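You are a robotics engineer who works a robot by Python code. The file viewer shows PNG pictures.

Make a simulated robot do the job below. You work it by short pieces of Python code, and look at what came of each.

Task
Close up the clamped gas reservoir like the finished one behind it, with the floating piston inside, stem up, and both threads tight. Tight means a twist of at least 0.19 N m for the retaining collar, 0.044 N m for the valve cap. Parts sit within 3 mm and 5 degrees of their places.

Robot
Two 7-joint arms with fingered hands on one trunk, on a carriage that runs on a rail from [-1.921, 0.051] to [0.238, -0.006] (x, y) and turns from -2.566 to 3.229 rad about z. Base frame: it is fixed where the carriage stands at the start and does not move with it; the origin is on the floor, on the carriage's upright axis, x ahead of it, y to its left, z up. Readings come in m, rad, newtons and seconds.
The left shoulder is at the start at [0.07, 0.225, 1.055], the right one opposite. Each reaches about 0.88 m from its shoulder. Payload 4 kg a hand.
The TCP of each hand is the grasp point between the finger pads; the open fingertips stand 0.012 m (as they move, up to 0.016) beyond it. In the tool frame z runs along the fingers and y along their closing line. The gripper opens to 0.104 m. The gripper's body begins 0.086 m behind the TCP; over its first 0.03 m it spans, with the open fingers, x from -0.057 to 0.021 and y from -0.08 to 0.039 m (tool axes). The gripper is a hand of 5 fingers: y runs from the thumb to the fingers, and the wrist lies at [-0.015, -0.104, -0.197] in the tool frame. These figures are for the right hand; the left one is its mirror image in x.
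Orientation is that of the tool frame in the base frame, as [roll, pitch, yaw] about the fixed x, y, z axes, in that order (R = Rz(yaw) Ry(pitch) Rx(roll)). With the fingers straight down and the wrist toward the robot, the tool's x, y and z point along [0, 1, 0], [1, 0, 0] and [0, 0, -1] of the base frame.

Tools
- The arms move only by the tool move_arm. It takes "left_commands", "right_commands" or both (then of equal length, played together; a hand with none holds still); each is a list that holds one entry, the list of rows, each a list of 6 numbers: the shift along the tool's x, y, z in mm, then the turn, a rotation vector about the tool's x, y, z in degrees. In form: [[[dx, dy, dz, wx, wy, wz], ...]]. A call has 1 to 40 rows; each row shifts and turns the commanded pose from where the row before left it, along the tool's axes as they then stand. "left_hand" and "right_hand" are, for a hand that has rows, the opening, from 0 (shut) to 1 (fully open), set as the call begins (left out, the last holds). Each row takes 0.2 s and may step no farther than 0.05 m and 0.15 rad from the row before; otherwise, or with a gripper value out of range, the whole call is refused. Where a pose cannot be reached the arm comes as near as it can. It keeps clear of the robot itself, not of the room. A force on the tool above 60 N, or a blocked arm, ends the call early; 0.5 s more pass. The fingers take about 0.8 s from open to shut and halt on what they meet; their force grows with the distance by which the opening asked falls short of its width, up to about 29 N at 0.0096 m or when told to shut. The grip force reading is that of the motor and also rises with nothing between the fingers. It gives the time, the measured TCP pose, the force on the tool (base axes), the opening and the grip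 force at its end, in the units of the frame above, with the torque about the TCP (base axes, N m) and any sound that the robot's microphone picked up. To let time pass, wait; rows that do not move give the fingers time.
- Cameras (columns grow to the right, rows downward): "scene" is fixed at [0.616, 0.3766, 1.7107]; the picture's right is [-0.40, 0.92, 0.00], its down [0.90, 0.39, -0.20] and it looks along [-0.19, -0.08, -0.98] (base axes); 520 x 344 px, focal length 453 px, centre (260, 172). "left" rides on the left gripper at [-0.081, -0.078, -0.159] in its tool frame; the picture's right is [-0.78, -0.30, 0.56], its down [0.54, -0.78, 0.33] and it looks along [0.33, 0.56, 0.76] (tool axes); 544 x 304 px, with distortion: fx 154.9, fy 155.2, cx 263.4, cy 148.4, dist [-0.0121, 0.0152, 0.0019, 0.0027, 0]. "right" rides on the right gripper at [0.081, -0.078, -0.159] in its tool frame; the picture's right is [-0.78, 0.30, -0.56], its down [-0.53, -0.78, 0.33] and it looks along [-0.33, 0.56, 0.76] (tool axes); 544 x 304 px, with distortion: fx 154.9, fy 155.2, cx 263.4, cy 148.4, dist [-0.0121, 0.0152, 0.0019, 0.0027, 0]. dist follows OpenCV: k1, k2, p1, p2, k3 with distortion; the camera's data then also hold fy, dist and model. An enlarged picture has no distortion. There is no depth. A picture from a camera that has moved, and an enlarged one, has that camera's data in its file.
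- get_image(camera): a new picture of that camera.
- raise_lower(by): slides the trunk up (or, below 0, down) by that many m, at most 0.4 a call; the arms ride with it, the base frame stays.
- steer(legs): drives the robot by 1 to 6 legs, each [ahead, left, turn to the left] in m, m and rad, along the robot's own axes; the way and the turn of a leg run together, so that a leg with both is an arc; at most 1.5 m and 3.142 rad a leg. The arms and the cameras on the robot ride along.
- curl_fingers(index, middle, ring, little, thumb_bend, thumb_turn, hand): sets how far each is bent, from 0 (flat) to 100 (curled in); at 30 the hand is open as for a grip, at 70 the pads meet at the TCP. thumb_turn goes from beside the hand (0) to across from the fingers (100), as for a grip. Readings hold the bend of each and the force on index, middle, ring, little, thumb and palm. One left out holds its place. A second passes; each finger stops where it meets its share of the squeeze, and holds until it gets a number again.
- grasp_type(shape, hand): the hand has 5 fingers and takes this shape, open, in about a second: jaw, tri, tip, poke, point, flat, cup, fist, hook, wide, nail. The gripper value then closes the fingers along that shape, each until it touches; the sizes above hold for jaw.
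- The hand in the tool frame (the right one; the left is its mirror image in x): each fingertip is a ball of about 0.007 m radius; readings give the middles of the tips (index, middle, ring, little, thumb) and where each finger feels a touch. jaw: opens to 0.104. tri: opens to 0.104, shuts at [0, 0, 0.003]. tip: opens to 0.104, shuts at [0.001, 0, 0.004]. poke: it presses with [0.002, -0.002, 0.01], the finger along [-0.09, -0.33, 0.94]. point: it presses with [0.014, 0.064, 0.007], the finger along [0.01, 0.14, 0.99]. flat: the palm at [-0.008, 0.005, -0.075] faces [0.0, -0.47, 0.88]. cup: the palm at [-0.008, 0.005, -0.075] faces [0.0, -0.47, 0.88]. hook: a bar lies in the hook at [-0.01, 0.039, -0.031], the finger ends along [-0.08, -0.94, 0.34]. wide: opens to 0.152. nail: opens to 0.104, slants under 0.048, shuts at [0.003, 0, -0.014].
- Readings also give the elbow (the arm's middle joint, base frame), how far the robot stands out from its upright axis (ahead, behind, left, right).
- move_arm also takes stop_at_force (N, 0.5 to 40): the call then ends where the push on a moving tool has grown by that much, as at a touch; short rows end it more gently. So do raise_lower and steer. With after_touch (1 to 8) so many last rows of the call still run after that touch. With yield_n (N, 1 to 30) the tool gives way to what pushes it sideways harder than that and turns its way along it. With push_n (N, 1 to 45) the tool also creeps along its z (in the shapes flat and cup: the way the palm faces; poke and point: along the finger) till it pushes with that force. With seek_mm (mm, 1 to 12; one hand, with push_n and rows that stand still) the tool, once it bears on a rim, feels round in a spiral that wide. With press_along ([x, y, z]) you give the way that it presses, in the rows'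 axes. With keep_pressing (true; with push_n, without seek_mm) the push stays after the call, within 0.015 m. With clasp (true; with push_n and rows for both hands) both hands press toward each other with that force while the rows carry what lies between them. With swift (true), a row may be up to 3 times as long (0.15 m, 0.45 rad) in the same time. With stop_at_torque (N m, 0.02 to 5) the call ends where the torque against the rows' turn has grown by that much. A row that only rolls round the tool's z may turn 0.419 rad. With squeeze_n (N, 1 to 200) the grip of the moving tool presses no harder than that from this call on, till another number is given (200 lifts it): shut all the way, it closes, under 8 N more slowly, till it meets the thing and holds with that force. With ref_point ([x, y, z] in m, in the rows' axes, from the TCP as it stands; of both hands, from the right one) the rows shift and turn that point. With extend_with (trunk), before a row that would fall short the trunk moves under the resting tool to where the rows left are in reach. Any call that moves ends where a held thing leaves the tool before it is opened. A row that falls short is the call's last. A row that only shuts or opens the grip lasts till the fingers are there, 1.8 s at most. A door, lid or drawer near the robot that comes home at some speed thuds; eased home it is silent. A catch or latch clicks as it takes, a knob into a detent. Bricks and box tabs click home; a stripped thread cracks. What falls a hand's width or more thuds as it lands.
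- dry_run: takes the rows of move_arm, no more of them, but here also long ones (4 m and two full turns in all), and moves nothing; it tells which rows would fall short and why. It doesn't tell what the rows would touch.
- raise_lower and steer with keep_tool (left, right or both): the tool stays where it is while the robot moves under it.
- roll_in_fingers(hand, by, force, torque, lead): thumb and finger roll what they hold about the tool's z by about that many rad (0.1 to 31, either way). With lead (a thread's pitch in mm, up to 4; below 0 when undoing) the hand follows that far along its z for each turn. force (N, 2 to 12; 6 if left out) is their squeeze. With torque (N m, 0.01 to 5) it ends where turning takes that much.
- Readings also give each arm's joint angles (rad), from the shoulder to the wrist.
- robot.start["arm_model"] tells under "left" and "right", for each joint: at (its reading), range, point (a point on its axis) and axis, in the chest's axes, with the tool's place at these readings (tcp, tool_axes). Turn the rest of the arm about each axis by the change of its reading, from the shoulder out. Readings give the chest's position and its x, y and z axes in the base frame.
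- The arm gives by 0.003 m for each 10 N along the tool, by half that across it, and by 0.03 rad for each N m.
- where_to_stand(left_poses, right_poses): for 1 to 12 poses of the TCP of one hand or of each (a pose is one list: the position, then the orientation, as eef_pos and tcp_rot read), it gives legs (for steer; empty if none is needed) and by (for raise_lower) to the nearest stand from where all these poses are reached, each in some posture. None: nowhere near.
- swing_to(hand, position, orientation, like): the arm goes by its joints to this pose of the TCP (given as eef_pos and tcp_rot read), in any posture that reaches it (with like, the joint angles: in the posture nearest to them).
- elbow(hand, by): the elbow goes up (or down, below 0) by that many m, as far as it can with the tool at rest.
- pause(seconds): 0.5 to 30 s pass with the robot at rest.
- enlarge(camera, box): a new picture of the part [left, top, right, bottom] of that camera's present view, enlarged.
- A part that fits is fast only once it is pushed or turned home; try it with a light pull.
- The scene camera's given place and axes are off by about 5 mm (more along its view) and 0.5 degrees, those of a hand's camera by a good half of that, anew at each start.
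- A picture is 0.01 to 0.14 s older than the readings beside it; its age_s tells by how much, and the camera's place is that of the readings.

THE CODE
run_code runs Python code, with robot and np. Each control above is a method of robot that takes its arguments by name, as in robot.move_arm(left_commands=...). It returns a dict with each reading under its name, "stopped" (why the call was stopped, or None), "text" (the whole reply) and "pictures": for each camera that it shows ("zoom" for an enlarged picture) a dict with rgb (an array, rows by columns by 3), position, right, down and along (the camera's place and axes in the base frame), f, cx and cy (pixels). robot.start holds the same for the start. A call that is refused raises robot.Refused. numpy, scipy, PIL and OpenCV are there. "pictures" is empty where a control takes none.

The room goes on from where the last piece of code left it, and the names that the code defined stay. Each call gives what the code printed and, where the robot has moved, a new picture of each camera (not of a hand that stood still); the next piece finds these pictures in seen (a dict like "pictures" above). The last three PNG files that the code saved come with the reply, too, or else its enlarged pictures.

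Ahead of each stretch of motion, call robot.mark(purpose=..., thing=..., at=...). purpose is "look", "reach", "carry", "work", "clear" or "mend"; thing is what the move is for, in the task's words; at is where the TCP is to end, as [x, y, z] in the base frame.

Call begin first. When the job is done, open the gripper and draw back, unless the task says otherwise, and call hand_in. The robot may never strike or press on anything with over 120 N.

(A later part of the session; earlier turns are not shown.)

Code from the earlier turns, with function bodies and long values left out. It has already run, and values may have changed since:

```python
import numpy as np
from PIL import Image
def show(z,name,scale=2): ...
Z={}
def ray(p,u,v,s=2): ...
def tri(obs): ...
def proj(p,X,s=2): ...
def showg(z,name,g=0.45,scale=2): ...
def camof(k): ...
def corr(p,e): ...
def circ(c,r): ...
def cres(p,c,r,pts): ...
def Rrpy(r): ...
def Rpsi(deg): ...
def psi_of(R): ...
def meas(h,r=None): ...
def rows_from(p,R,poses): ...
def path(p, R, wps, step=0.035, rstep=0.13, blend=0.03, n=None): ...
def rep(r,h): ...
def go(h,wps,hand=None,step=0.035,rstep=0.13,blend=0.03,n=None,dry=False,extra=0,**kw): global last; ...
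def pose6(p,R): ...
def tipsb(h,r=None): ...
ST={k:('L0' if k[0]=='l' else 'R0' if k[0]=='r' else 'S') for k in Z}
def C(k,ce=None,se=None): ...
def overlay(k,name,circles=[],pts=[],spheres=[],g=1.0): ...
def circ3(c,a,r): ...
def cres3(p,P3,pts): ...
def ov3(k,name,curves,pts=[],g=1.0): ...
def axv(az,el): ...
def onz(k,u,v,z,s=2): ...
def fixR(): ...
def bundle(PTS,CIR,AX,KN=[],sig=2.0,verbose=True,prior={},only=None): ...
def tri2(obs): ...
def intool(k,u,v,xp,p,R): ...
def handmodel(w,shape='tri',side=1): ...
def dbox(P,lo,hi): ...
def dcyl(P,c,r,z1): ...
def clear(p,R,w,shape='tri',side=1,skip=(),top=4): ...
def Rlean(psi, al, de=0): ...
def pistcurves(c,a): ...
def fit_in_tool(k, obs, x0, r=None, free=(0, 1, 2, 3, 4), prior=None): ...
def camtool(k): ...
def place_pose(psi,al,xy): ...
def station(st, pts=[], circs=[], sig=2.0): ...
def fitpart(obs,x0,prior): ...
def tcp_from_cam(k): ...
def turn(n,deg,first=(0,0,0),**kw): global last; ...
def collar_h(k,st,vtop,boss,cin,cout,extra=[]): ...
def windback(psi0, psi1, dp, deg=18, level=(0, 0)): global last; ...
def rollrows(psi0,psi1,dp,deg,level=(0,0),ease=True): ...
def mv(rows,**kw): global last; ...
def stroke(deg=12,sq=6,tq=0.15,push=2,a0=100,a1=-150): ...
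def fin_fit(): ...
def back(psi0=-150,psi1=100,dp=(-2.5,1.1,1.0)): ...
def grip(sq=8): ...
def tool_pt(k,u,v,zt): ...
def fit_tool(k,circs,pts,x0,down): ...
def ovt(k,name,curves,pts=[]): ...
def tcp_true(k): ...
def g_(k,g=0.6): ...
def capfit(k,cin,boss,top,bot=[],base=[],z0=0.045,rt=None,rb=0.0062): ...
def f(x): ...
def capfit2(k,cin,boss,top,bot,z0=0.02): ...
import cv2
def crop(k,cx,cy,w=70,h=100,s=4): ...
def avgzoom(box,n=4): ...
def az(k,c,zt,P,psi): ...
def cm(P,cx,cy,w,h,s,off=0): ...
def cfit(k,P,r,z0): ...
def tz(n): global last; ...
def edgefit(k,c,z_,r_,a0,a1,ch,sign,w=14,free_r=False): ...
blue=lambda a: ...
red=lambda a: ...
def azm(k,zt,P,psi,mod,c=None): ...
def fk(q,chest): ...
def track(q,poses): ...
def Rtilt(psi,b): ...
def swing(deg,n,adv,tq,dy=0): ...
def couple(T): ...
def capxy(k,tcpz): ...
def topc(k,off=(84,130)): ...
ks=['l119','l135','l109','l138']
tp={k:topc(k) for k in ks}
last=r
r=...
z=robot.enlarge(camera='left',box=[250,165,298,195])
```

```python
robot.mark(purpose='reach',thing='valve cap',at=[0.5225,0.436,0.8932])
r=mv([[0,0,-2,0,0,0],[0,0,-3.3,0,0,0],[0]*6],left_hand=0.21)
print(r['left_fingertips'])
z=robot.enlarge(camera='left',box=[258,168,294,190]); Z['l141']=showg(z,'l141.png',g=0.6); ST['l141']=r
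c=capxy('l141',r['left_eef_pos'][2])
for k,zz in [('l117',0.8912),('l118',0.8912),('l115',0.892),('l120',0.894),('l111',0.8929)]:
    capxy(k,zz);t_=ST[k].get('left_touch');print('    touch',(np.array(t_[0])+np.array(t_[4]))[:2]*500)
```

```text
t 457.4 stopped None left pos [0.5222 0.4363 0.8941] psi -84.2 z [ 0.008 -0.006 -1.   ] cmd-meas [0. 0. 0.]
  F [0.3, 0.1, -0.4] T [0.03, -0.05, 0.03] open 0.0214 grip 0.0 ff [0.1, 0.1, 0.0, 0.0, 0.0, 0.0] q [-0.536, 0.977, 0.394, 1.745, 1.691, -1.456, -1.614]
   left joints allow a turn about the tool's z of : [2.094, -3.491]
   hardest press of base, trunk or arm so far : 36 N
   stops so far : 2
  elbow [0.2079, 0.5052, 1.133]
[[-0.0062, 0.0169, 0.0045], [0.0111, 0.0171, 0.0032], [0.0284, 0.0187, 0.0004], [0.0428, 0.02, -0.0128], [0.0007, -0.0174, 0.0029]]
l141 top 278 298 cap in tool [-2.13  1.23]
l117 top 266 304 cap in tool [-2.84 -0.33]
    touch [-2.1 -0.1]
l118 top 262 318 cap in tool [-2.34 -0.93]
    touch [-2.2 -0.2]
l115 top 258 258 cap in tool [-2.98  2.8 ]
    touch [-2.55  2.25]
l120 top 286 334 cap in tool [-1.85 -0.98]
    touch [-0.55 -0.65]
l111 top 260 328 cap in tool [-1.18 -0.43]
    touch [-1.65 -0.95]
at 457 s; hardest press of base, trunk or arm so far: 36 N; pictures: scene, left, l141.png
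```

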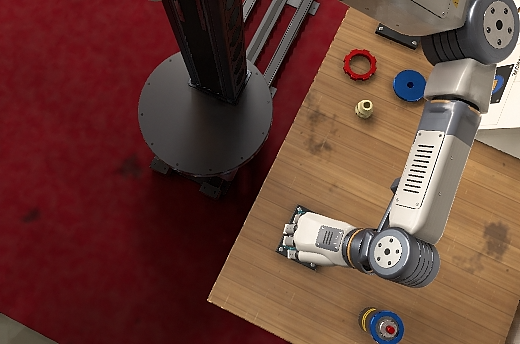

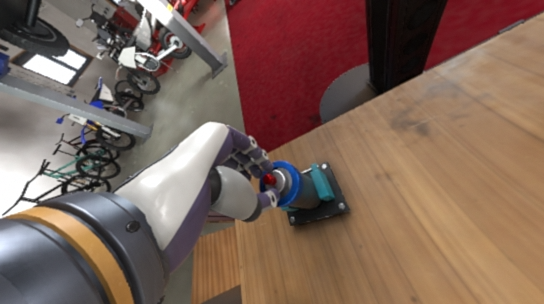

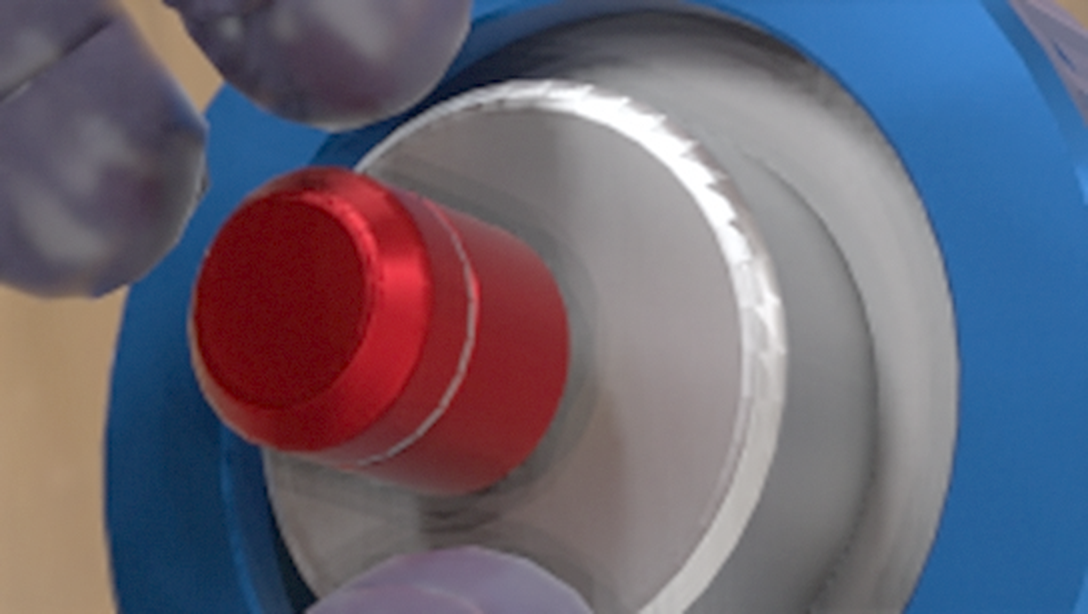

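```python
robot.mark(purpose='work',thing='valve cap',at=[0.5226,0.4348,0.8935])
r=mv([[0.3,1.6,0.3,0,0,0],[0]*6])
r=mv([[0]*6]*2,left_hand=0.0,squeeze_n=18)
print(r['left_fingertips'])
T1=tz(12)
z=robot.enlarge(camera='left',box=[258,168,294,190]); Z['l142']=showg(z,'l142.png',g=0.6); ST['l142']=last
if last.get('left_touch') and last['left_touch'][0] and last['left_touch'][4]: couple(T1)
```

```text
t 458.0 stopped None left pos [0.5229 0.4357 0.8945] psi -84.2 z [ 0.008 -0.006 -1.   ] cmd-meas [0. 0. 0.]
  F [0.1, 0.2, -0.4] T [-0.01, 0.03, -0.01] open 0.023 grip 0.0 ff [0.1, 0.0, 0.1, 0.0, 0.0, 0.1] q [-0.534, 0.977, 0.393, 1.747, 1.691, -1.454, -1.611]
   left joints allow a turn about the tool's z of : [2.094, -3.491]
   hardest press of base, trunk or arm so far : 36 N
   stops so far : 2
  elbow [0.2079, 0.5052, 1.133]
t 459.8 stopped None left pos [0.5218 0.4375 0.893 ] psi -84.1 z [ 0.008 -0.006 -1.   ] cmd-meas [0. 0. 0.]
  F [-0.1, 3.6, 0.7] T [-0.03, 0.01, -0.03] open 0.0063 grip 18.0 ff [9.2, 0.1, 0.0, 0.0, 12.5, 0.1] q [-0.536, 0.977, 0.393, 1.747, 1.689, -1.454, -1.611]
   left_mean force : [-0.37, 1.4, 0.03]
   left_touch : [[-0.0039, 0.0066, 0.0035], None, None, None, [0.0003, -0.0062, 0.0026]]
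   right_mean force : [0.16, 0.07, 0.05]
   left joints allow a turn about the tool's z of : [2.094, -3.491]
   hardest press of base, trunk or arm so far : 36 N
   stops so far : 2
  elbow [0.2079, 0.5052, 1.133]
[[-0.0054, 0.0111, 0.0027], [0.0106, 0.0025, 0.001], [0.0276, 0.0039, 0.0013], [0.0425, 0.0063, -0.0119], [0.0009, -0.0113, 0.0014]]
Tz [-0.02 -0.01 -0.02 -0.01 -0.03  0.   -0.02 -0.02 -0.01  0.01 -0.03  0.  ] mean [-0.025 -0.004 -0.013] se 0.004 F [-0.18  3.75 -0.06]
  right Tz [0.03, 0.01, 0.0, 0.0, -0.02, 0.0, 0.02, -0.02, -0.01, -0.02, -0.01, -0.04]
   [[-0.0058, 0.0096, 0.0045], [0.0112, 0.0, 0.0009], [0.0276, 0.0039, 0.0013], [0.0426, 0.0051, -0.0125], [0.0001, -0.0104, 0.0024]] [11.9, 0.0, 0.0, 0.0, 15.2, 0.0] [[-0.0039, 0.0076, 0.0031], None, None, None, [-0.0016, -0.0054, 0.0018]]
couple -0.003 F fw -2.5 y -3.8 up 0.4
at 466 s; hardest press of base, trunk or arm so far: 36 N; pictures: scene, left, l142.png
```

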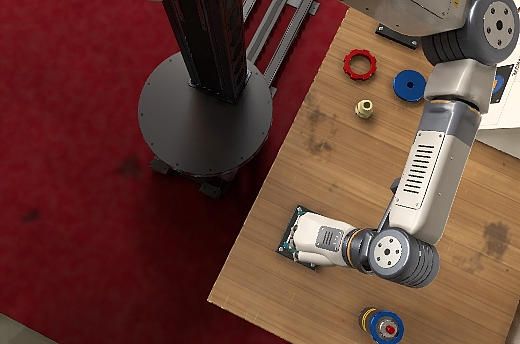

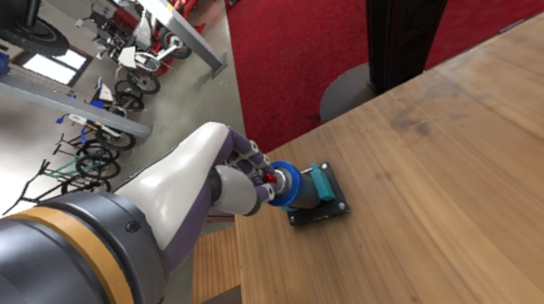

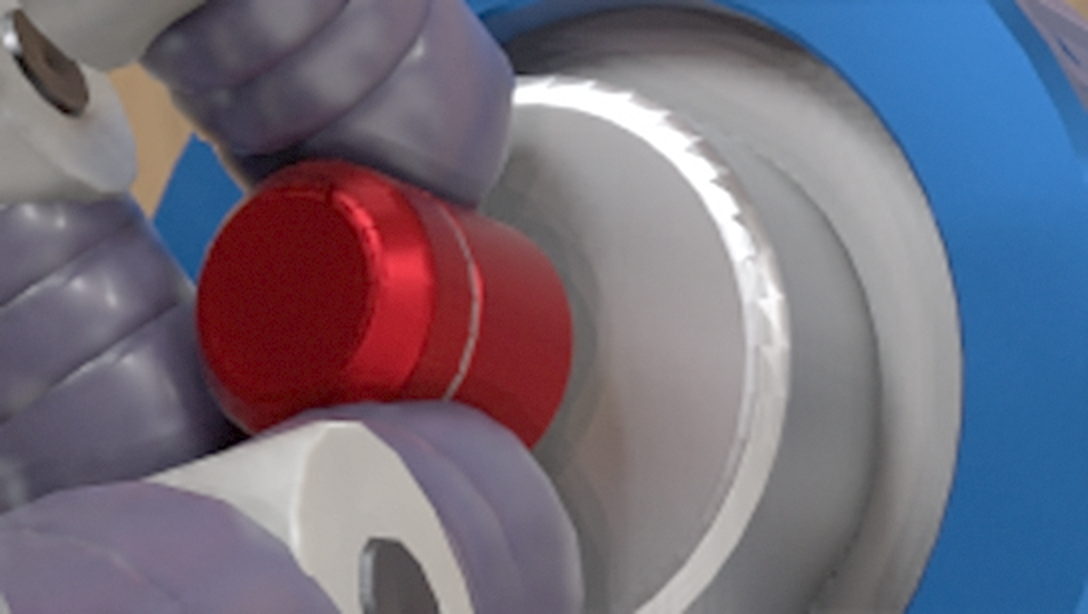

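```python
def couple(T):
    p,R=meas('left');F=np.array(last['left_mean force']);t_=last['left_touch'];c=R@((np.array(t_[0])+np.array(t_[4]))/2)
    print('couple',(T[:,2].mean()-np.cross(c,F)[2]).round(3),'F tool',(R.T@F).round(1))
r=mv([[0,-0.15,0,0,0,1.25]]*8,stop_at_torque=0.06,stop_at_force=4,ref_point=[-0.003,0.004,0.0])
T1=tz(8);couple(T1)
z=robot.enlarge(camera='left',box=[258,168,294,190]); Z['l143']=showg(z,'l143.png',g=0.6); ST['l143']=last
```

```text
t 467.9 stopped None left pos [0.5232 0.437  0.8919] psi -94.0 z [ 0.005 -0.003 -1.   ] cmd-meas [0. 0. 0.]
  F [-1.6, 2.7, 0.5] T [-0.01, 0.03, 0.03] open 0.0039 grip 17.8 ff [11.9, 0.0, 0.0, 0.0, 14.4, 0.1] q [-0.461, 1.028, 0.3, 1.71, 1.705, -1.522, -1.733]
   left_touch : [[-0.0031, 0.007, 0.0035], None, None, None, [-0.0006, -0.0065, 0.0022]]
   left joints allow a turn about the tool's z of : [1.92, -3.665]
   hardest press of base, trunk or arm so far : 36 N
   stops so far : 2
  elbow [0.2281, 0.5135, 1.1411]
Tz [ 0.    0.01 -0.03 -0.01  0.   -0.03  0.03  0.  ] mean [-0.021  0.018 -0.004] se 0.007 F [-1.58  2.54  0.18]
  right Tz [-0.02, 0.0, 0.03, 0.0, -0.02, 0.04, -0.02, -0.02]
   [[-0.0047, 0.0112, 0.004], [0.0112, 0.0, 0.0009], [0.0276, 0.0039, 0.0013], [0.0426, 0.0051, -0.0125], [0.0001, -0.0102, 0.0015]] [12.0, 0.0, 0.1, 0.0, 14.2, 0.0] [[-0.0041, 0.0066, 0.0039], None, None, None, [-0.0016, -0.0057, 0.0017]]
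couple 0.004 F tool [-1.4 -2.4 -0.1]
at 472 s; hardest press of base, trunk or arm so far: 36 N; pictures: scene, left, l143.png
```

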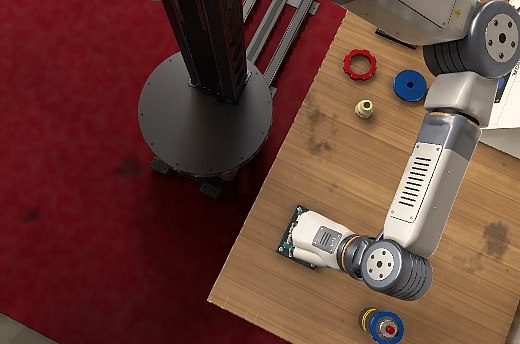

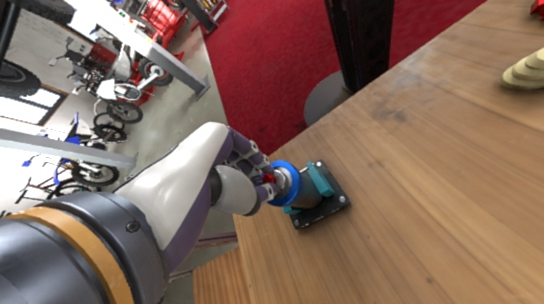

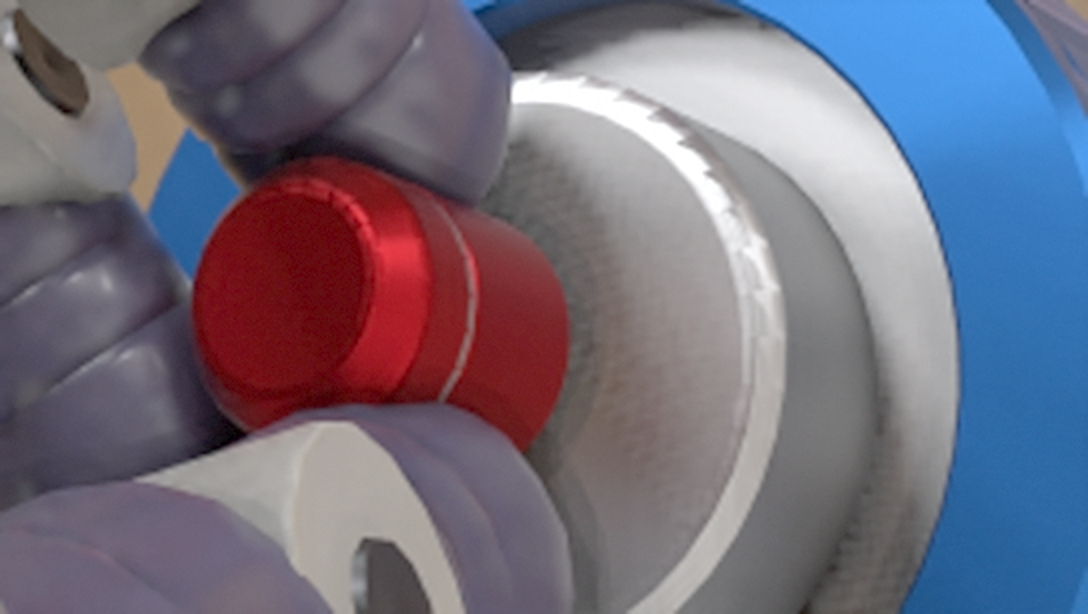

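```python
Z['l144']=avgzoom([258,168,294,190],6)
ks=['l141','l142','l144'];tp={k:topc(k) for k in ks};print(tp)
Image.fromarray(np.hstack([crop(k,tp[k][0]+45,tp[k][1]-50,w=80,h=100,s=6) for k in ks])).save('cmp.png')
Image.fromarray(np.hstack([crop(k,tp[k][0]+400,tp[k][1]-60,w=130,h=200,s=4) for i,k in enumerate(ks)])).save('cmp2.png')
print(ST['l142']['left_tcp_rot'],ST['l143']['left_tcp_rot'])
```

```text
{'l141': (np.int32(278), np.int32(298)), 'l142': (np.int32(280), np.int32(290)), 'l144': (np.int32(276), np.int32(286))}
[3.133, -0.008, 0.103] [3.139, -0.003, -0.07]
at 472 s; hardest press of base, trunk or arm so far: 36 N; pictures: cmp.png, cmp2.png
```

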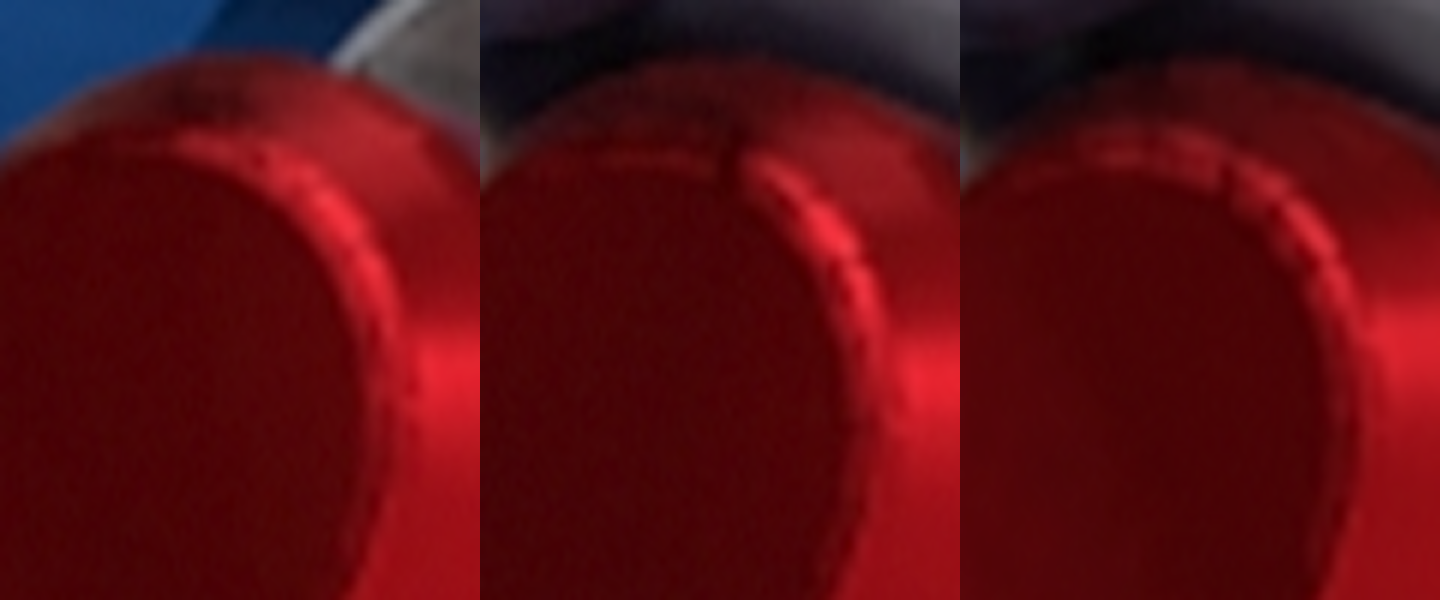

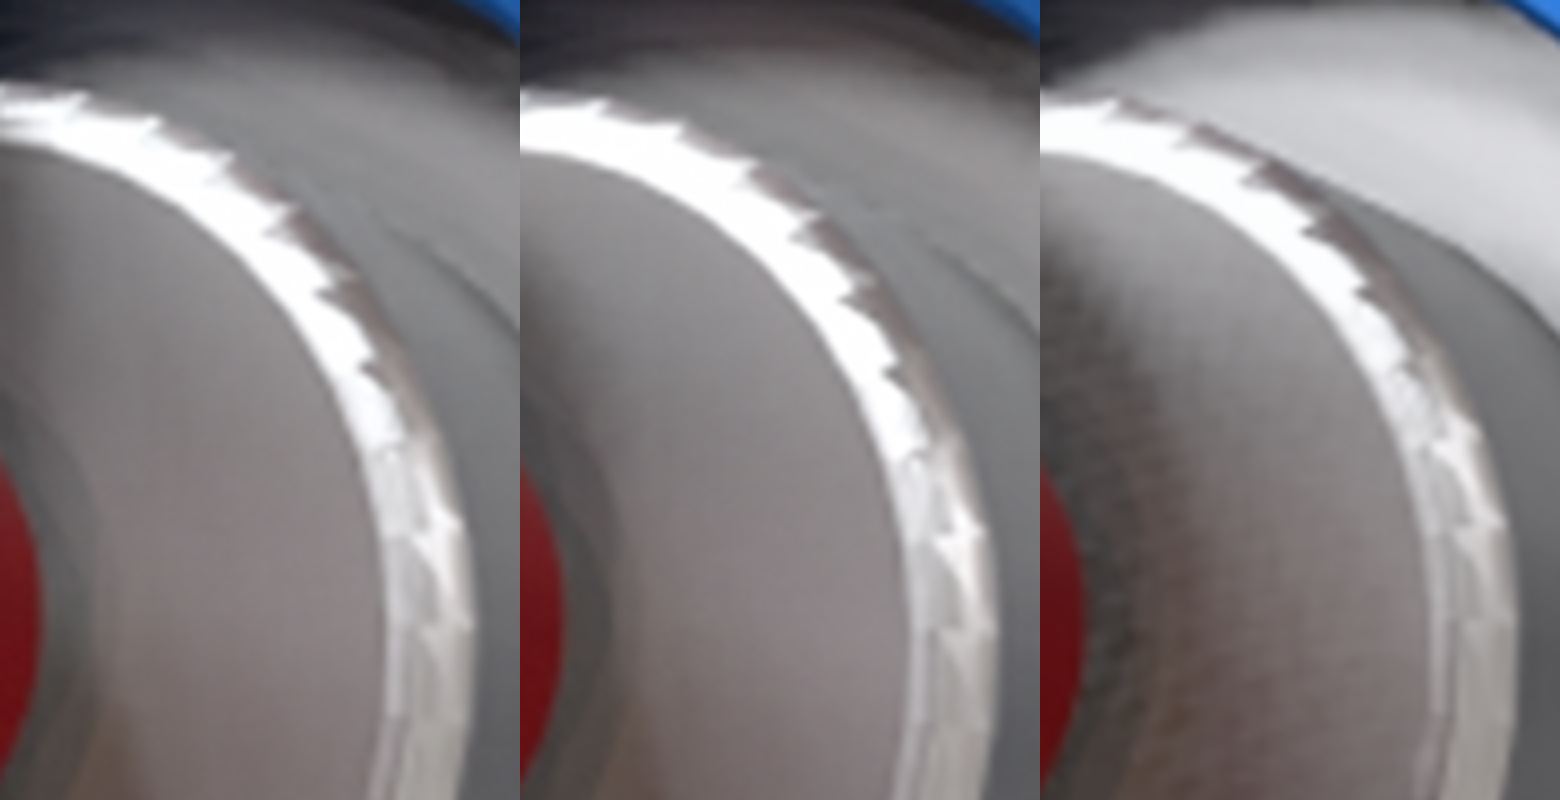

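```python
r=mv([[-0.03,-0.05,0,0,0,1.5]]*11,stop_at_torque=0.06,stop_at_force=4,ref_point=[-0.0028,0.001,0.0])
T1=tz(8);couple(T1)
Z['l145']=avgzoom([258,168,294,190],4);ST['l145']=last
im=Image.fromarray(g_('l145'));im.resize((1088,614),Image.LANCZOS).save('l145.png')
ks=['l142','l144','l145'];tp={k:topc(k) for k in ks};print(tp)
Image.fromarray(np.hstack([crop(k,tp[k][0]+45,tp[k][1]-50,w=80,h=100,s=6) for k in ks])).save('cmp.png')
Image.fromarray(np.hstack([crop(k,tp[k][0]+400,tp[k][1]-60,w=130,h=200,s=4) for i,k in enumerate(ks)])).save('cmp2.png')
```

```text
t 474.5 stopped None left pos [0.5217 0.436  0.8925] psi -110.5 z [ 0.002 -0.008 -1.   ] cmd-meas [0. 0. 0.]
  F [-1.1, 2.2, 0.6] T [-0.01, 0.02, 0.0] open 0.0039 grip 18.1 ff [12.0, 0.0, 0.0, 0.0, 13.1, 0.1] q [-0.319, 1.087, 0.133, 1.67, 1.703, -1.635, -1.929]
   left_touch : [[-0.0038, 0.0065, 0.0043], None, None, None, [-0.0011, -0.005, 0.0016]]
   left joints allow a turn about the tool's z of : [1.571, -4.363]
   hardest press of base, trunk or arm so far : 36 N
   stops so far : 2
  elbow [0.2567, 0.5218, 1.1475]
Tz [-0.02 -0.01 -0.01  0.03  0.01 -0.01  0.01 -0.07] mean [-0.014  0.022 -0.009] se 0.01 F [-1.31  2.13 -0.  ]
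  right Tz [0.02, -0.03, -0.02, -0.03, -0.01, 0.03, 0.02, 0.02]
   [[-0.0034, 0.0105, 0.005], [0.0112, 0.0, 0.0009], [0.0276, 0.0039, 0.0013], [0.0426, 0.0051, -0.0125], [0.0009, -0.0093, 0.0025]] [12.9, 0.0, 0.0, 0.1, 13.8, 0.0] [[-0.0031, 0.0061, 0.004], None, None, None, [0.001, -0.005, 0.0021]]
couple -0.006 F tool [-2.2 -1.5 -0.1]
{'l142': (np.int32(280), np.int32(290)), 'l144': (np.int32(276), np.int32(286)), 'l145': (np.int32(272), np.int32(286))}
at 479 s; hardest press of base, trunk or arm so far: 36 N; pictures: scene, left, l145.png, cmp.png, cmp2.png
```

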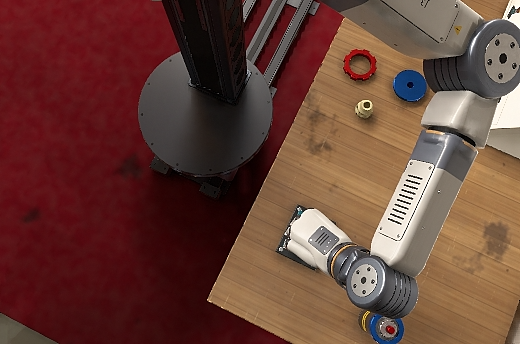

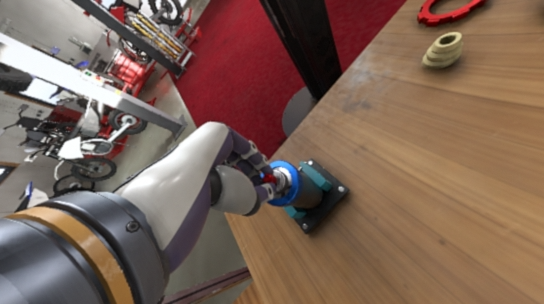

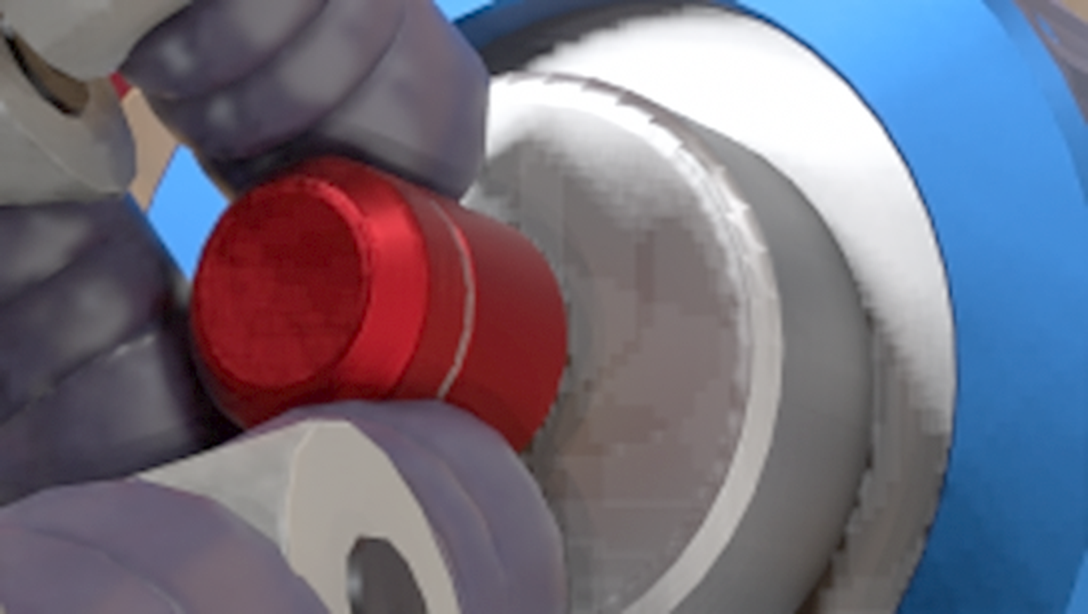

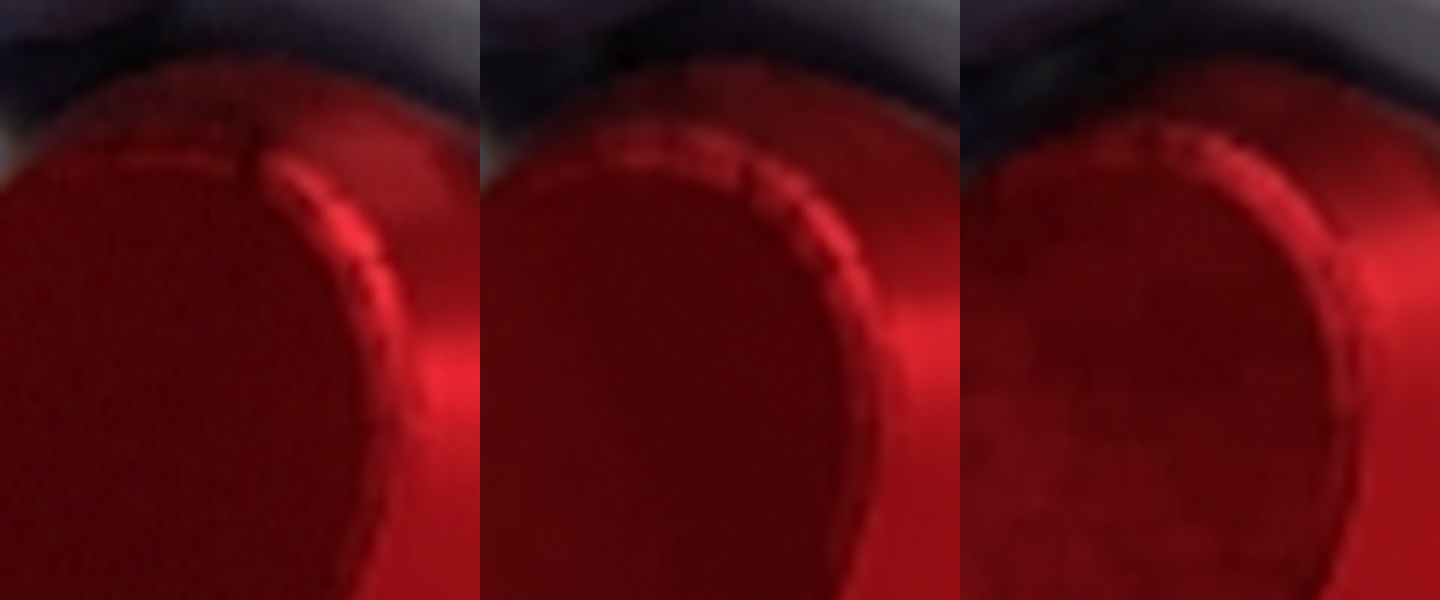

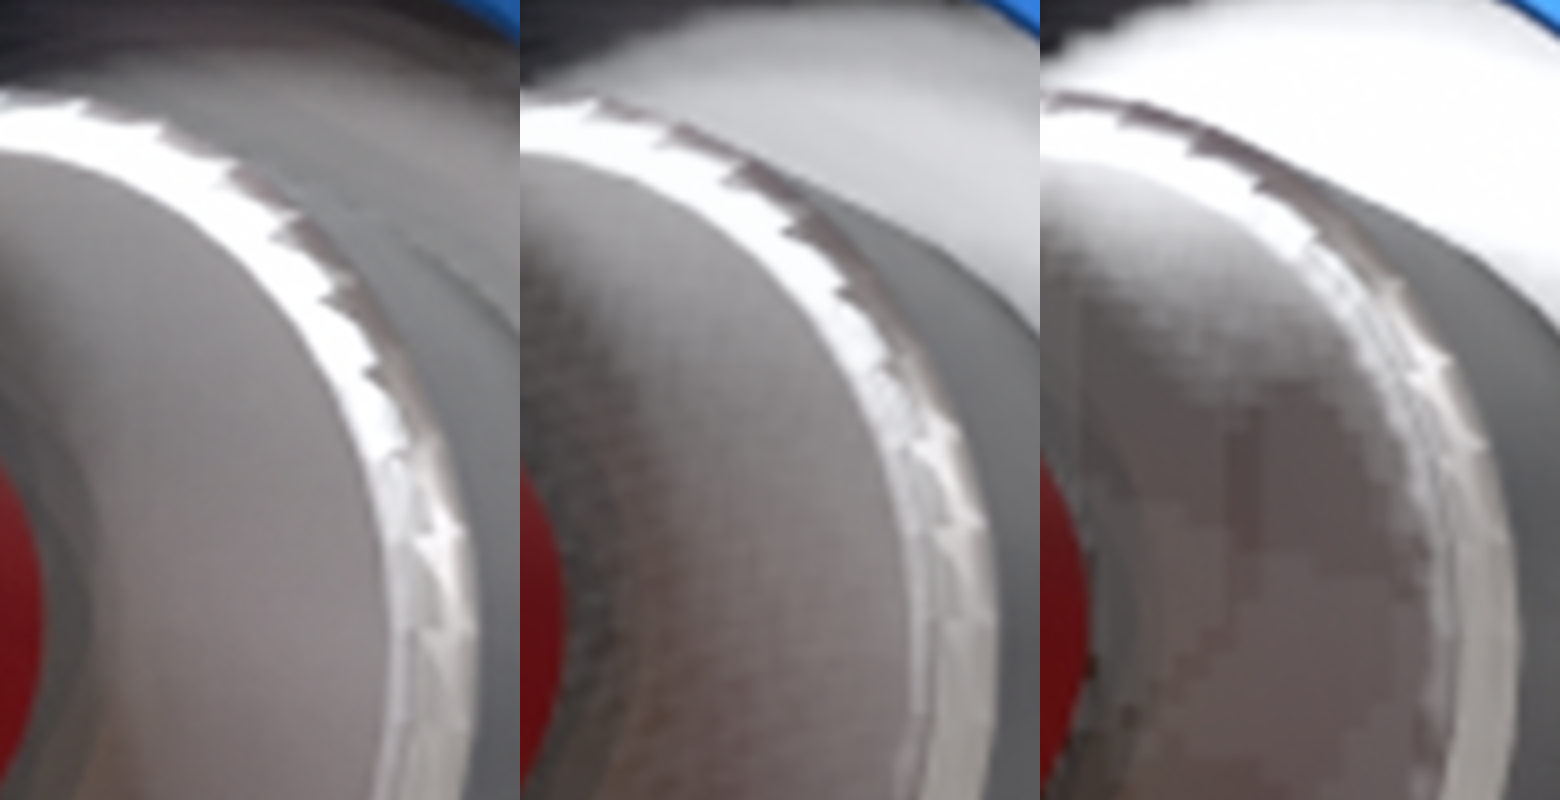

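```python
r=mv([[-0.1,-0.05,0,0,0,1.5]]*5,stop_at_torque=0.06,stop_at_force=4,ref_point=[-0.0028,0.001,0.0])
T1=tz(10);couple(T1)
Z['l146']=avgzoom([258,168,294,190],6);ST['l146']=last
im=Image.fromarray(g_('l146'));im.resize((1088,614),Image.LANCZOS).save('l146.png')
ks=['l144','l145','l146'];tp={k:topc(k) for k in ks};print(tp)
def hp(a): 
    a=a.astype(float);return np.clip(a+2.0*(a-cv2.GaussianBlur(a,(0,0),12)),0,255).astype(np.uint8)
Image.fromarray(np.hstack([hp(crop(k,tp[k][0]+25,tp[k][1]-20,w=100,h=130,s=5)) for k in ks])).save('cmp.png')
```

```text
t 480.1 stopped None left pos [0.5249 0.435  0.8934] psi -117.7 z [ 0.011 -0.007 -1.   ] cmd-meas [0. 0. 0.]
  F [-0.1, -2.0, -0.6] T [0.0, 0.0, 0.01] open 0.003 grip 12.8 ff [12.8, 0.1, 0.1, 0.0, 11.6, 0.0] q [-0.25, 1.101, 0.058, 1.663, 1.682, -1.684, -2.014]
   left_touch : [[-0.006, 0.0072, 0.0042], None, None, None, [-0.0003, -0.0039, 0.0015]]
   left joints allow a turn about the tool's z of : [1.571, -4.363]
   hardest press of base, trunk or arm so far : 36 N
   stops so far : 2
  elbow [0.2699, 0.5237, 1.1496]
heard pop
Tz [0.01 0.01 0.02 0.09 0.12 0.1  0.09 0.09 0.09 0.12] mean [-0.025 -0.017  0.074] se 0.014 F [ 6.41 -9.61 -0.03]
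  right Tz [0.0, 0.0, 0.0, -0.01, 0.04, -0.03, -0.01, 0.0, -0.01, -0.01]
   [[-0.0053, 0.006, 0.0043], [0.0109, 0.0013, 0.0033], [0.0282, 0.0004, 0.0008], [0.0432, 0.0011, -0.0119], [-0.0001, 0.0057, -0.0022]] [14.5, 0.1, 0.0, 0.1, 13.7, 0.1] [[-0.0074, 0.0029, 0.0043], None, None, None, [-0.0008, 0.0032, 0.0019]]
couple 0.001 F tool [13.9  7.6  0.2]
{'l144': (np.int32(276), np.int32(286)), 'l145': (np.int32(272), np.int32(286)), 'l146': (np.int32(486), np.int32(250))}
at 485 s; hardest press of base, trunk or arm so far: 36 N; pictures: scene, right, left, l146.png, cmp.png
```

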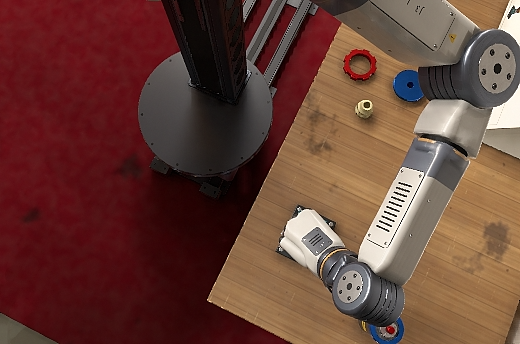

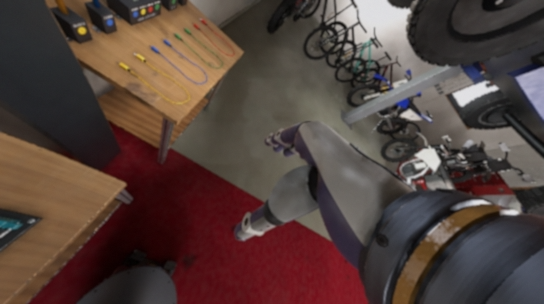

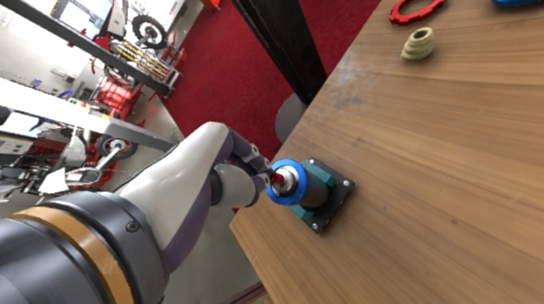

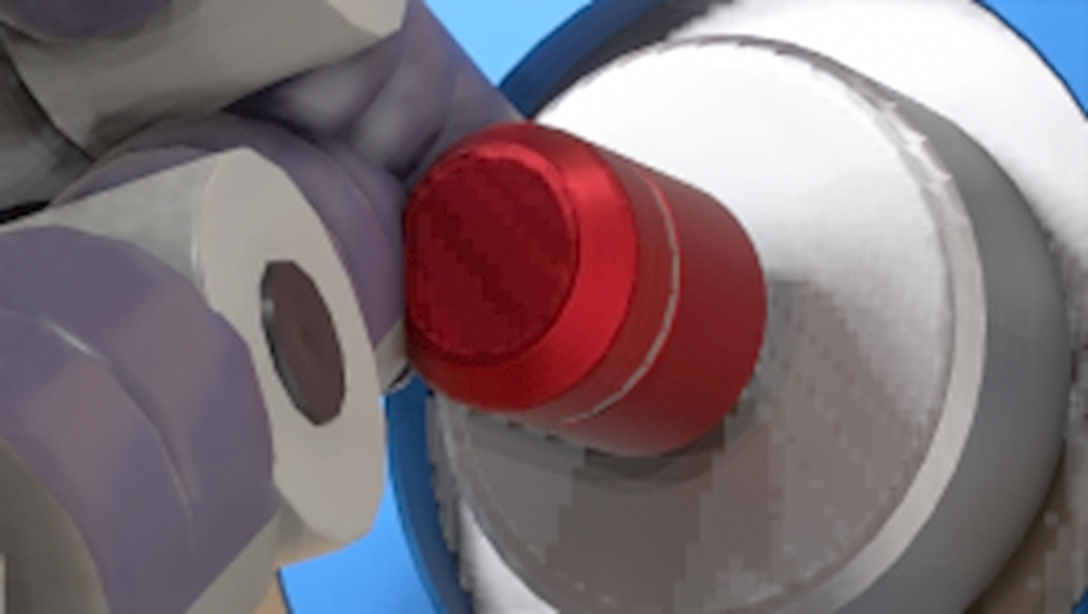

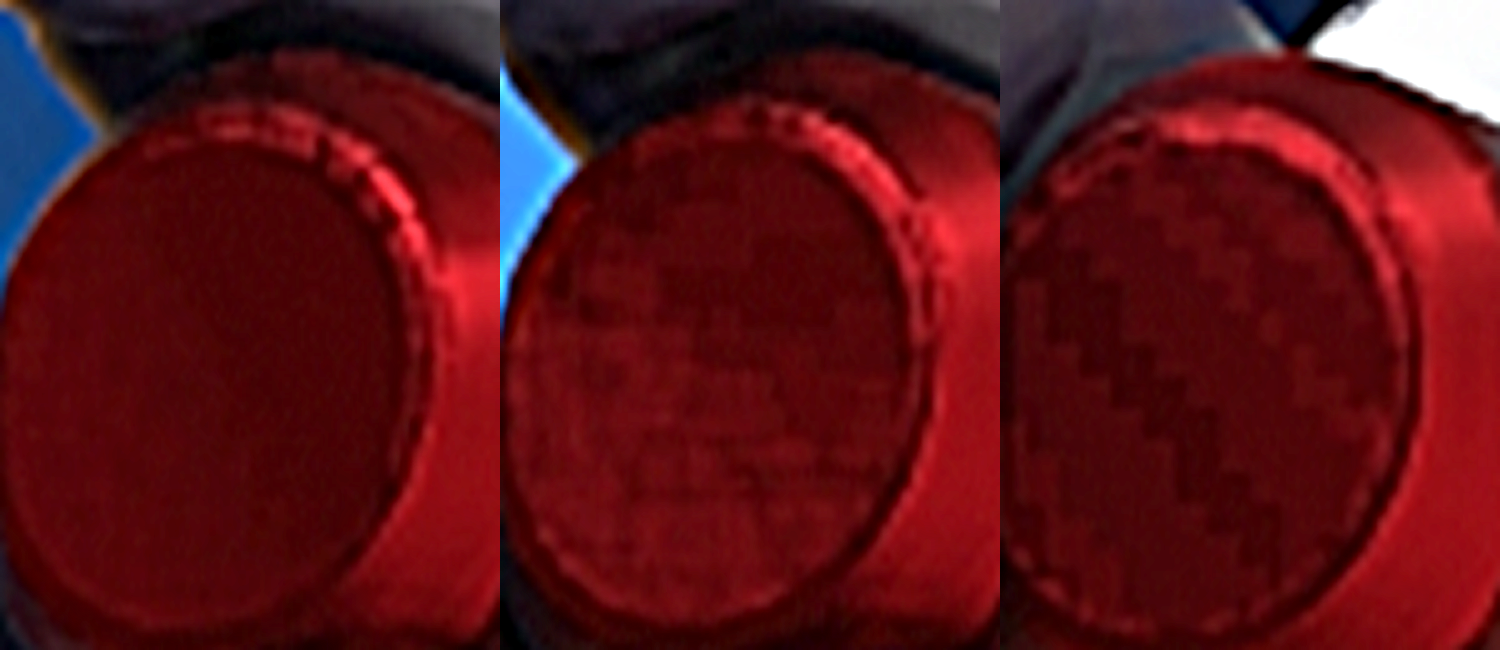

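```python
def capaxis(k,tcpz):
    # cap axis in the tool frame: silhouette fit, offset calibrated on pictures with two even touches
    zt=tcpz-0.8962-0.003+0.0018;u,v=topc(k);c0=tool_pt(k,u+12,v+4,zt)
    c,r_,m,P=edgefit(k,c0,zt,0.0066,-20,130,red,-1,w=25);return c*1e3,m
for k,zz in [('l96',0.8939),('l111',0.8929),('l120',0.894),('l115',0.892),('l117',0.8912),('l118',0.8912),('l142',0.893),('l144',0.8925)]:
    t_=ST[k if k!='l144' else 'l143']['left_touch'];c,m=capaxis(k,zz);u,v=topc(k);c2=tool_pt(k,u,v,zz-0.8962-0.003)[:2]*1e3;tc=(np.array(t_[0])+np.array(t_[4]))[:2]*500
    print(k,'fit',c.round(2),round(m,2),'top',c2.round(2),'touch',tc.round(2),'diff',(tc-c2).round(2))
T1=tz(16);Fm=np.array(last['left_mean force']);p,R=meas('left');print(p,R.T@Fm)
Z['l147']=avgzoom([258,168,294,190],3);ST['l147']=last;print(topc('l147'),tool_pt('l147',489,256,p[2]-0.8962-0.003)[:2]*1e3)
im=Image.fromarray(g_('l147'));im.resize((1088,614),Image.LANCZOS).save('l147.png')
```

```text
l96 fit [-1.29 -5.39] 1.08 top [-0.85 -4.83] touch [ 0.1 -1.2] diff [0.95 3.63]
l111 fit [-2.54 -4.8 ] 1.03 top [-2.11 -4.28] touch [-1.65 -0.95] diff [0.46 3.33]
l120 fit [-3.09 -5.24] 1.45 top [-2.69 -4.66] touch [-0.55 -0.65] diff [2.14 4.01]
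l115 fit [-4.03 -2.15] 0.81 top [-3.6  -1.71] touch [-2.55  2.25] diff [1.05 3.96]
l117 fit [-4.21 -4.72] 0.96 top [-3.66 -4.24] touch [-2.1 -0.1] diff [1.56 4.14]
l118 fit [-3.79 -5.09] 1.23 top [-3.24 -4.73] touch [-2.2 -0.2] diff [1.04 4.53]
l142 fit [-4.26 -3.71] 1.9 top [-3.62 -3.13] touch [-2.75  1.1 ] diff [0.87 4.23]
l144 fit [-4.36 -3.83] 2.64 top [-3.75 -3.11] touch [-2.85  0.45] diff [0.9  3.56]
Tz [0.14 0.06 0.12 0.14 0.1  0.06 0.09 0.07 0.1  0.08 0.07 0.07 0.08 0.12
 0.07 0.09] mean [-0.044 -0.023  0.091] se 0.007 F [  8.76 -13.28   0.03]
  right Tz [0.01, 0.01, 0.01, 0.0, 0.02, -0.04, 0.01, 0.01, -0.01, 0.02, -0.01, -0.02, -0.07, 0.01, 0.01, -0.01]
   [[-0.0053, 0.006, 0.0043], [0.0109, 0.0013, 0.0033], [0.0282, 0.0004, 0.0008], [0.0432, 0.0011, -0.0119], [-0.0001, 0.0057, -0.0022]] [14.8, 0.0, 0.0, 0.0, 14.2, 0.0] [[-0.0067, 0.0033, 0.0045], None, None, None, [-0.0011, 0.0034, 0.002]]
[0.5294 0.4297 0.8938] [14.10258004  7.46675274  0.25659257]
(np.int32(486), np.int32(252)) [-13.4742245   -6.49356229]
at 493 s; hardest press of base, trunk or arm so far: 36 N; pictures: scene, l147.png
```

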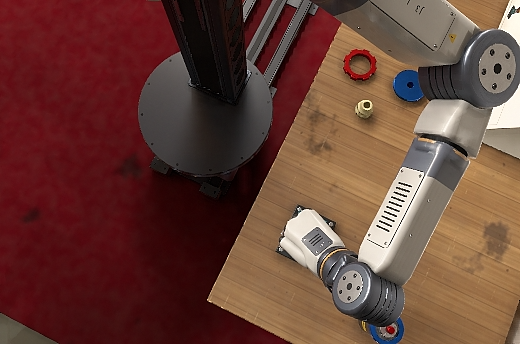

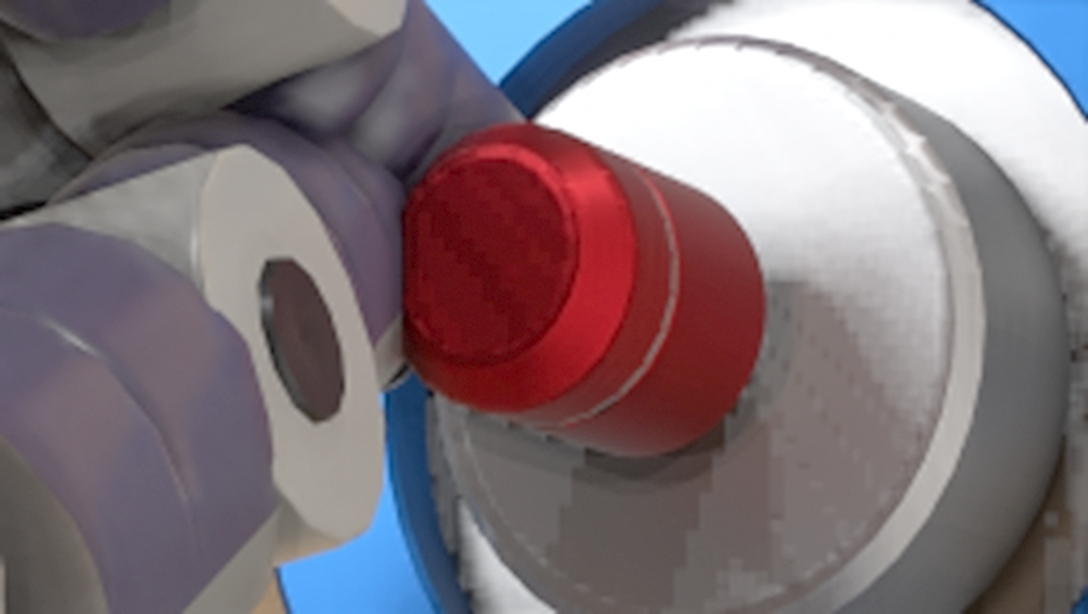

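```python
def twist(k,n=12):
    T=tz(n);Fm=np.array(last['left_mean force']);p,R=meas('left');Ft=R.T@Fm
    Z[k]=avgzoom([258,168,294,190],2);ST[k]=last;u,v=topc(k);c=tool_pt(k,u,v,p[2]-0.8962-0.003)[:2]+[0.0011,0.0039]
    tw=T[:,2].mean()+(c[0]*Ft[1]-c[1]*Ft[0]);print(k,'pos',p,'cap',(c*1e3).round(1),'F tool',Ft.round(1),'twist %.3f'%tw)
    Image.fromarray(g_(k)).resize((1088,614),Image.LANCZOS).save(k+'.png');return tw,Ft
robot.mark(purpose='work',thing='valve cap',at=[0.527,0.433,0.8935])
r=mv([[-0.75,-0.36,0,0,0,0]]*3+[[0]*6],stop_at_force=8)
tw,Ft=twist('l148')
```

```text
t 494.4 stopped None left pos [0.528  0.4301 0.8952] psi -118.0 z [ 0.014 -0.012 -1.   ] cmd-meas [0. 0. 0.]
  F [11.2, -18.4, -0.5] T [-0.06, -0.06, 0.09] open 0.0001 grip 18.2 ff [18.5, 0.0, 0.1, 0.0, 27.5, 0.0] q [-0.25, 1.101, 0.058, 1.669, 1.689, -1.681, -2.016]
   left_touch : [[-0.0063, 0.0053, 0.0038], None, None, None, [-0.0003, 0.0044, 0.0012]]
   left joints allow a turn about the tool's z of : [1.571, -4.363]
   hardest press of base, trunk or arm so far : 36 N
   stops so far : 2
  elbow [0.269, 0.523, 1.1492]
Tz [0.12 0.13 0.14 0.11 0.09 0.11 0.12 0.11 0.12 0.08 0.1  0.11] mean [-0.044 -0.027  0.112] se 0.005 F [ 10.84 -17.4   -1.09]
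  right Tz [0.01, 0.0, -0.05, 0.01, 0.03, -0.02, -0.02, 0.0, 0.0, 0.04, 0.01, -0.04]
   [[-0.0057, 0.0081, 0.0046], [0.0109, 0.0013, 0.0033], [0.0282, 0.0004, 0.0008], [0.0432, 0.0011, -0.0119], [-0.0002, 0.005, -0.0026]] [18.2, 0.0, 0.0, 0.1, 27.8, 0.0] [[-0.0071, 0.0053, 0.0037], None, None, None, [-0.0006, 0.0041, 0.0012]]
l148 pos [0.5278 0.4302 0.8954] cap [-10.4  -2. ] F tool [17.9 10.3  1.4] twist 0.040
at 501 s; hardest press of base, trunk or arm so far: 36 N; pictures: scene, l148.png
```

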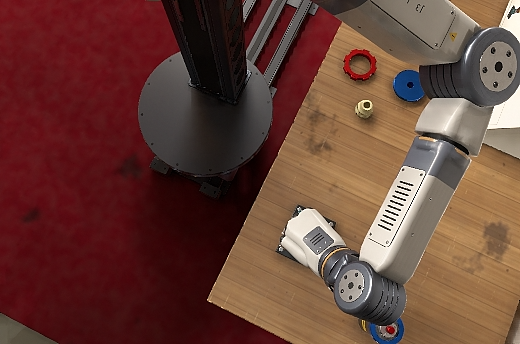

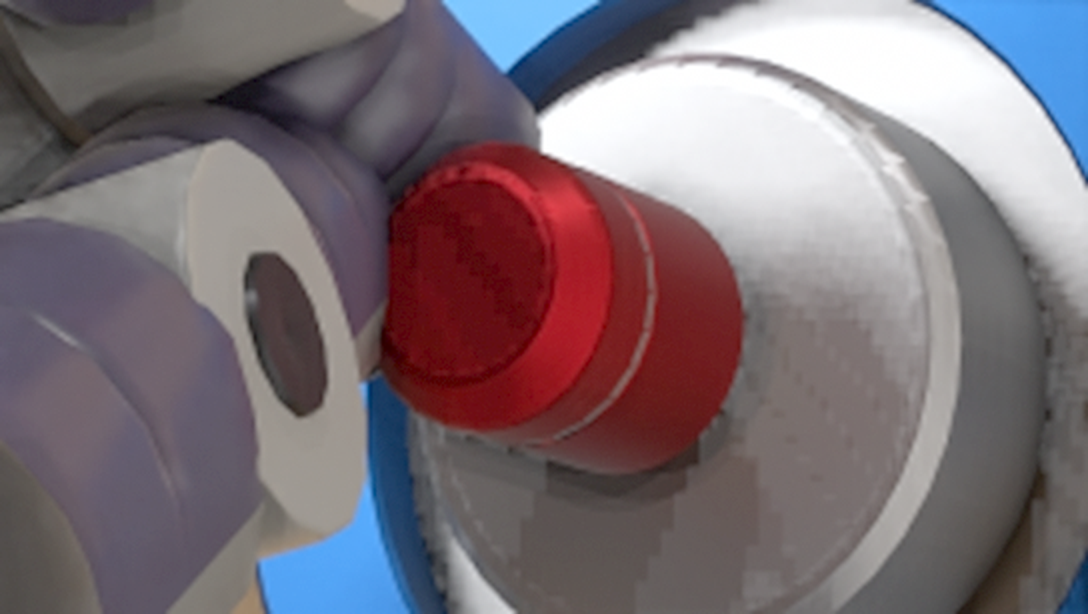

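```python
r=mv([[0,0,0,0,0,1.43]]*7,stop_at_force=8,ref_point=[-0.0104,-0.002,0.0])
tw,Ft=twist('l149')
```

```text
t 502.3 stopped None left pos [0.5242 0.4291 0.8972] psi -127.8 z [ 0.019 -0.017 -1.   ] cmd-meas [0. 0. 0.]
  F [6.4, -16.0, 2.5] T [0.0, 0.02, 0.11] open 0.0001 grip 18.1 ff [0.0, 0.0, 0.1, 0.2, 31.4, 0.0] q [-0.173, 1.11, -0.028, 1.67, 1.655, -1.749, -2.128]
   left_touch : [None, None, None, None, [0.0004, 0.0039, 0.0012]]
   left joints allow a turn about the tool's z of : [1.396, -4.538]
   hardest press of base, trunk or arm so far : 36 N
   stops so far : 2
  elbow [0.2816, 0.5206, 1.1486]
Tz [0.08 0.09 0.07 0.07 0.12 0.08 0.08 0.07 0.06 0.1  0.08 0.05] mean [-0.029  0.004  0.079] se 0.005 F [  6.79 -16.49   1.56]
  right Tz [-0.02, 0.02, -0.01, 0.0, 0.0, -0.01, -0.01, 0.03, 0.0, 0.01, 0.01, 0.0]
   [[-0.0068, 0.0075, 0.0033], [0.0109, 0.0013, 0.0033], [0.0282, 0.0004, 0.0008], [0.0432, 0.0011, -0.0119], [-0.0002, 0.005, -0.0026]] [0.0, 0.1, 0.0, 0.0, 31.5, 0.0] [None, None, None, None, [-0.0002, 0.0039, 0.0016]]
l149 pos [0.5243 0.4292 0.8972] cap [-8.8 -2.2] F tool [15.8  8.6 -1.6] twist 0.037
at 508 s; hardest press of base, trunk or arm so far: 36 N; pictures: scene, left, l149.png
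```

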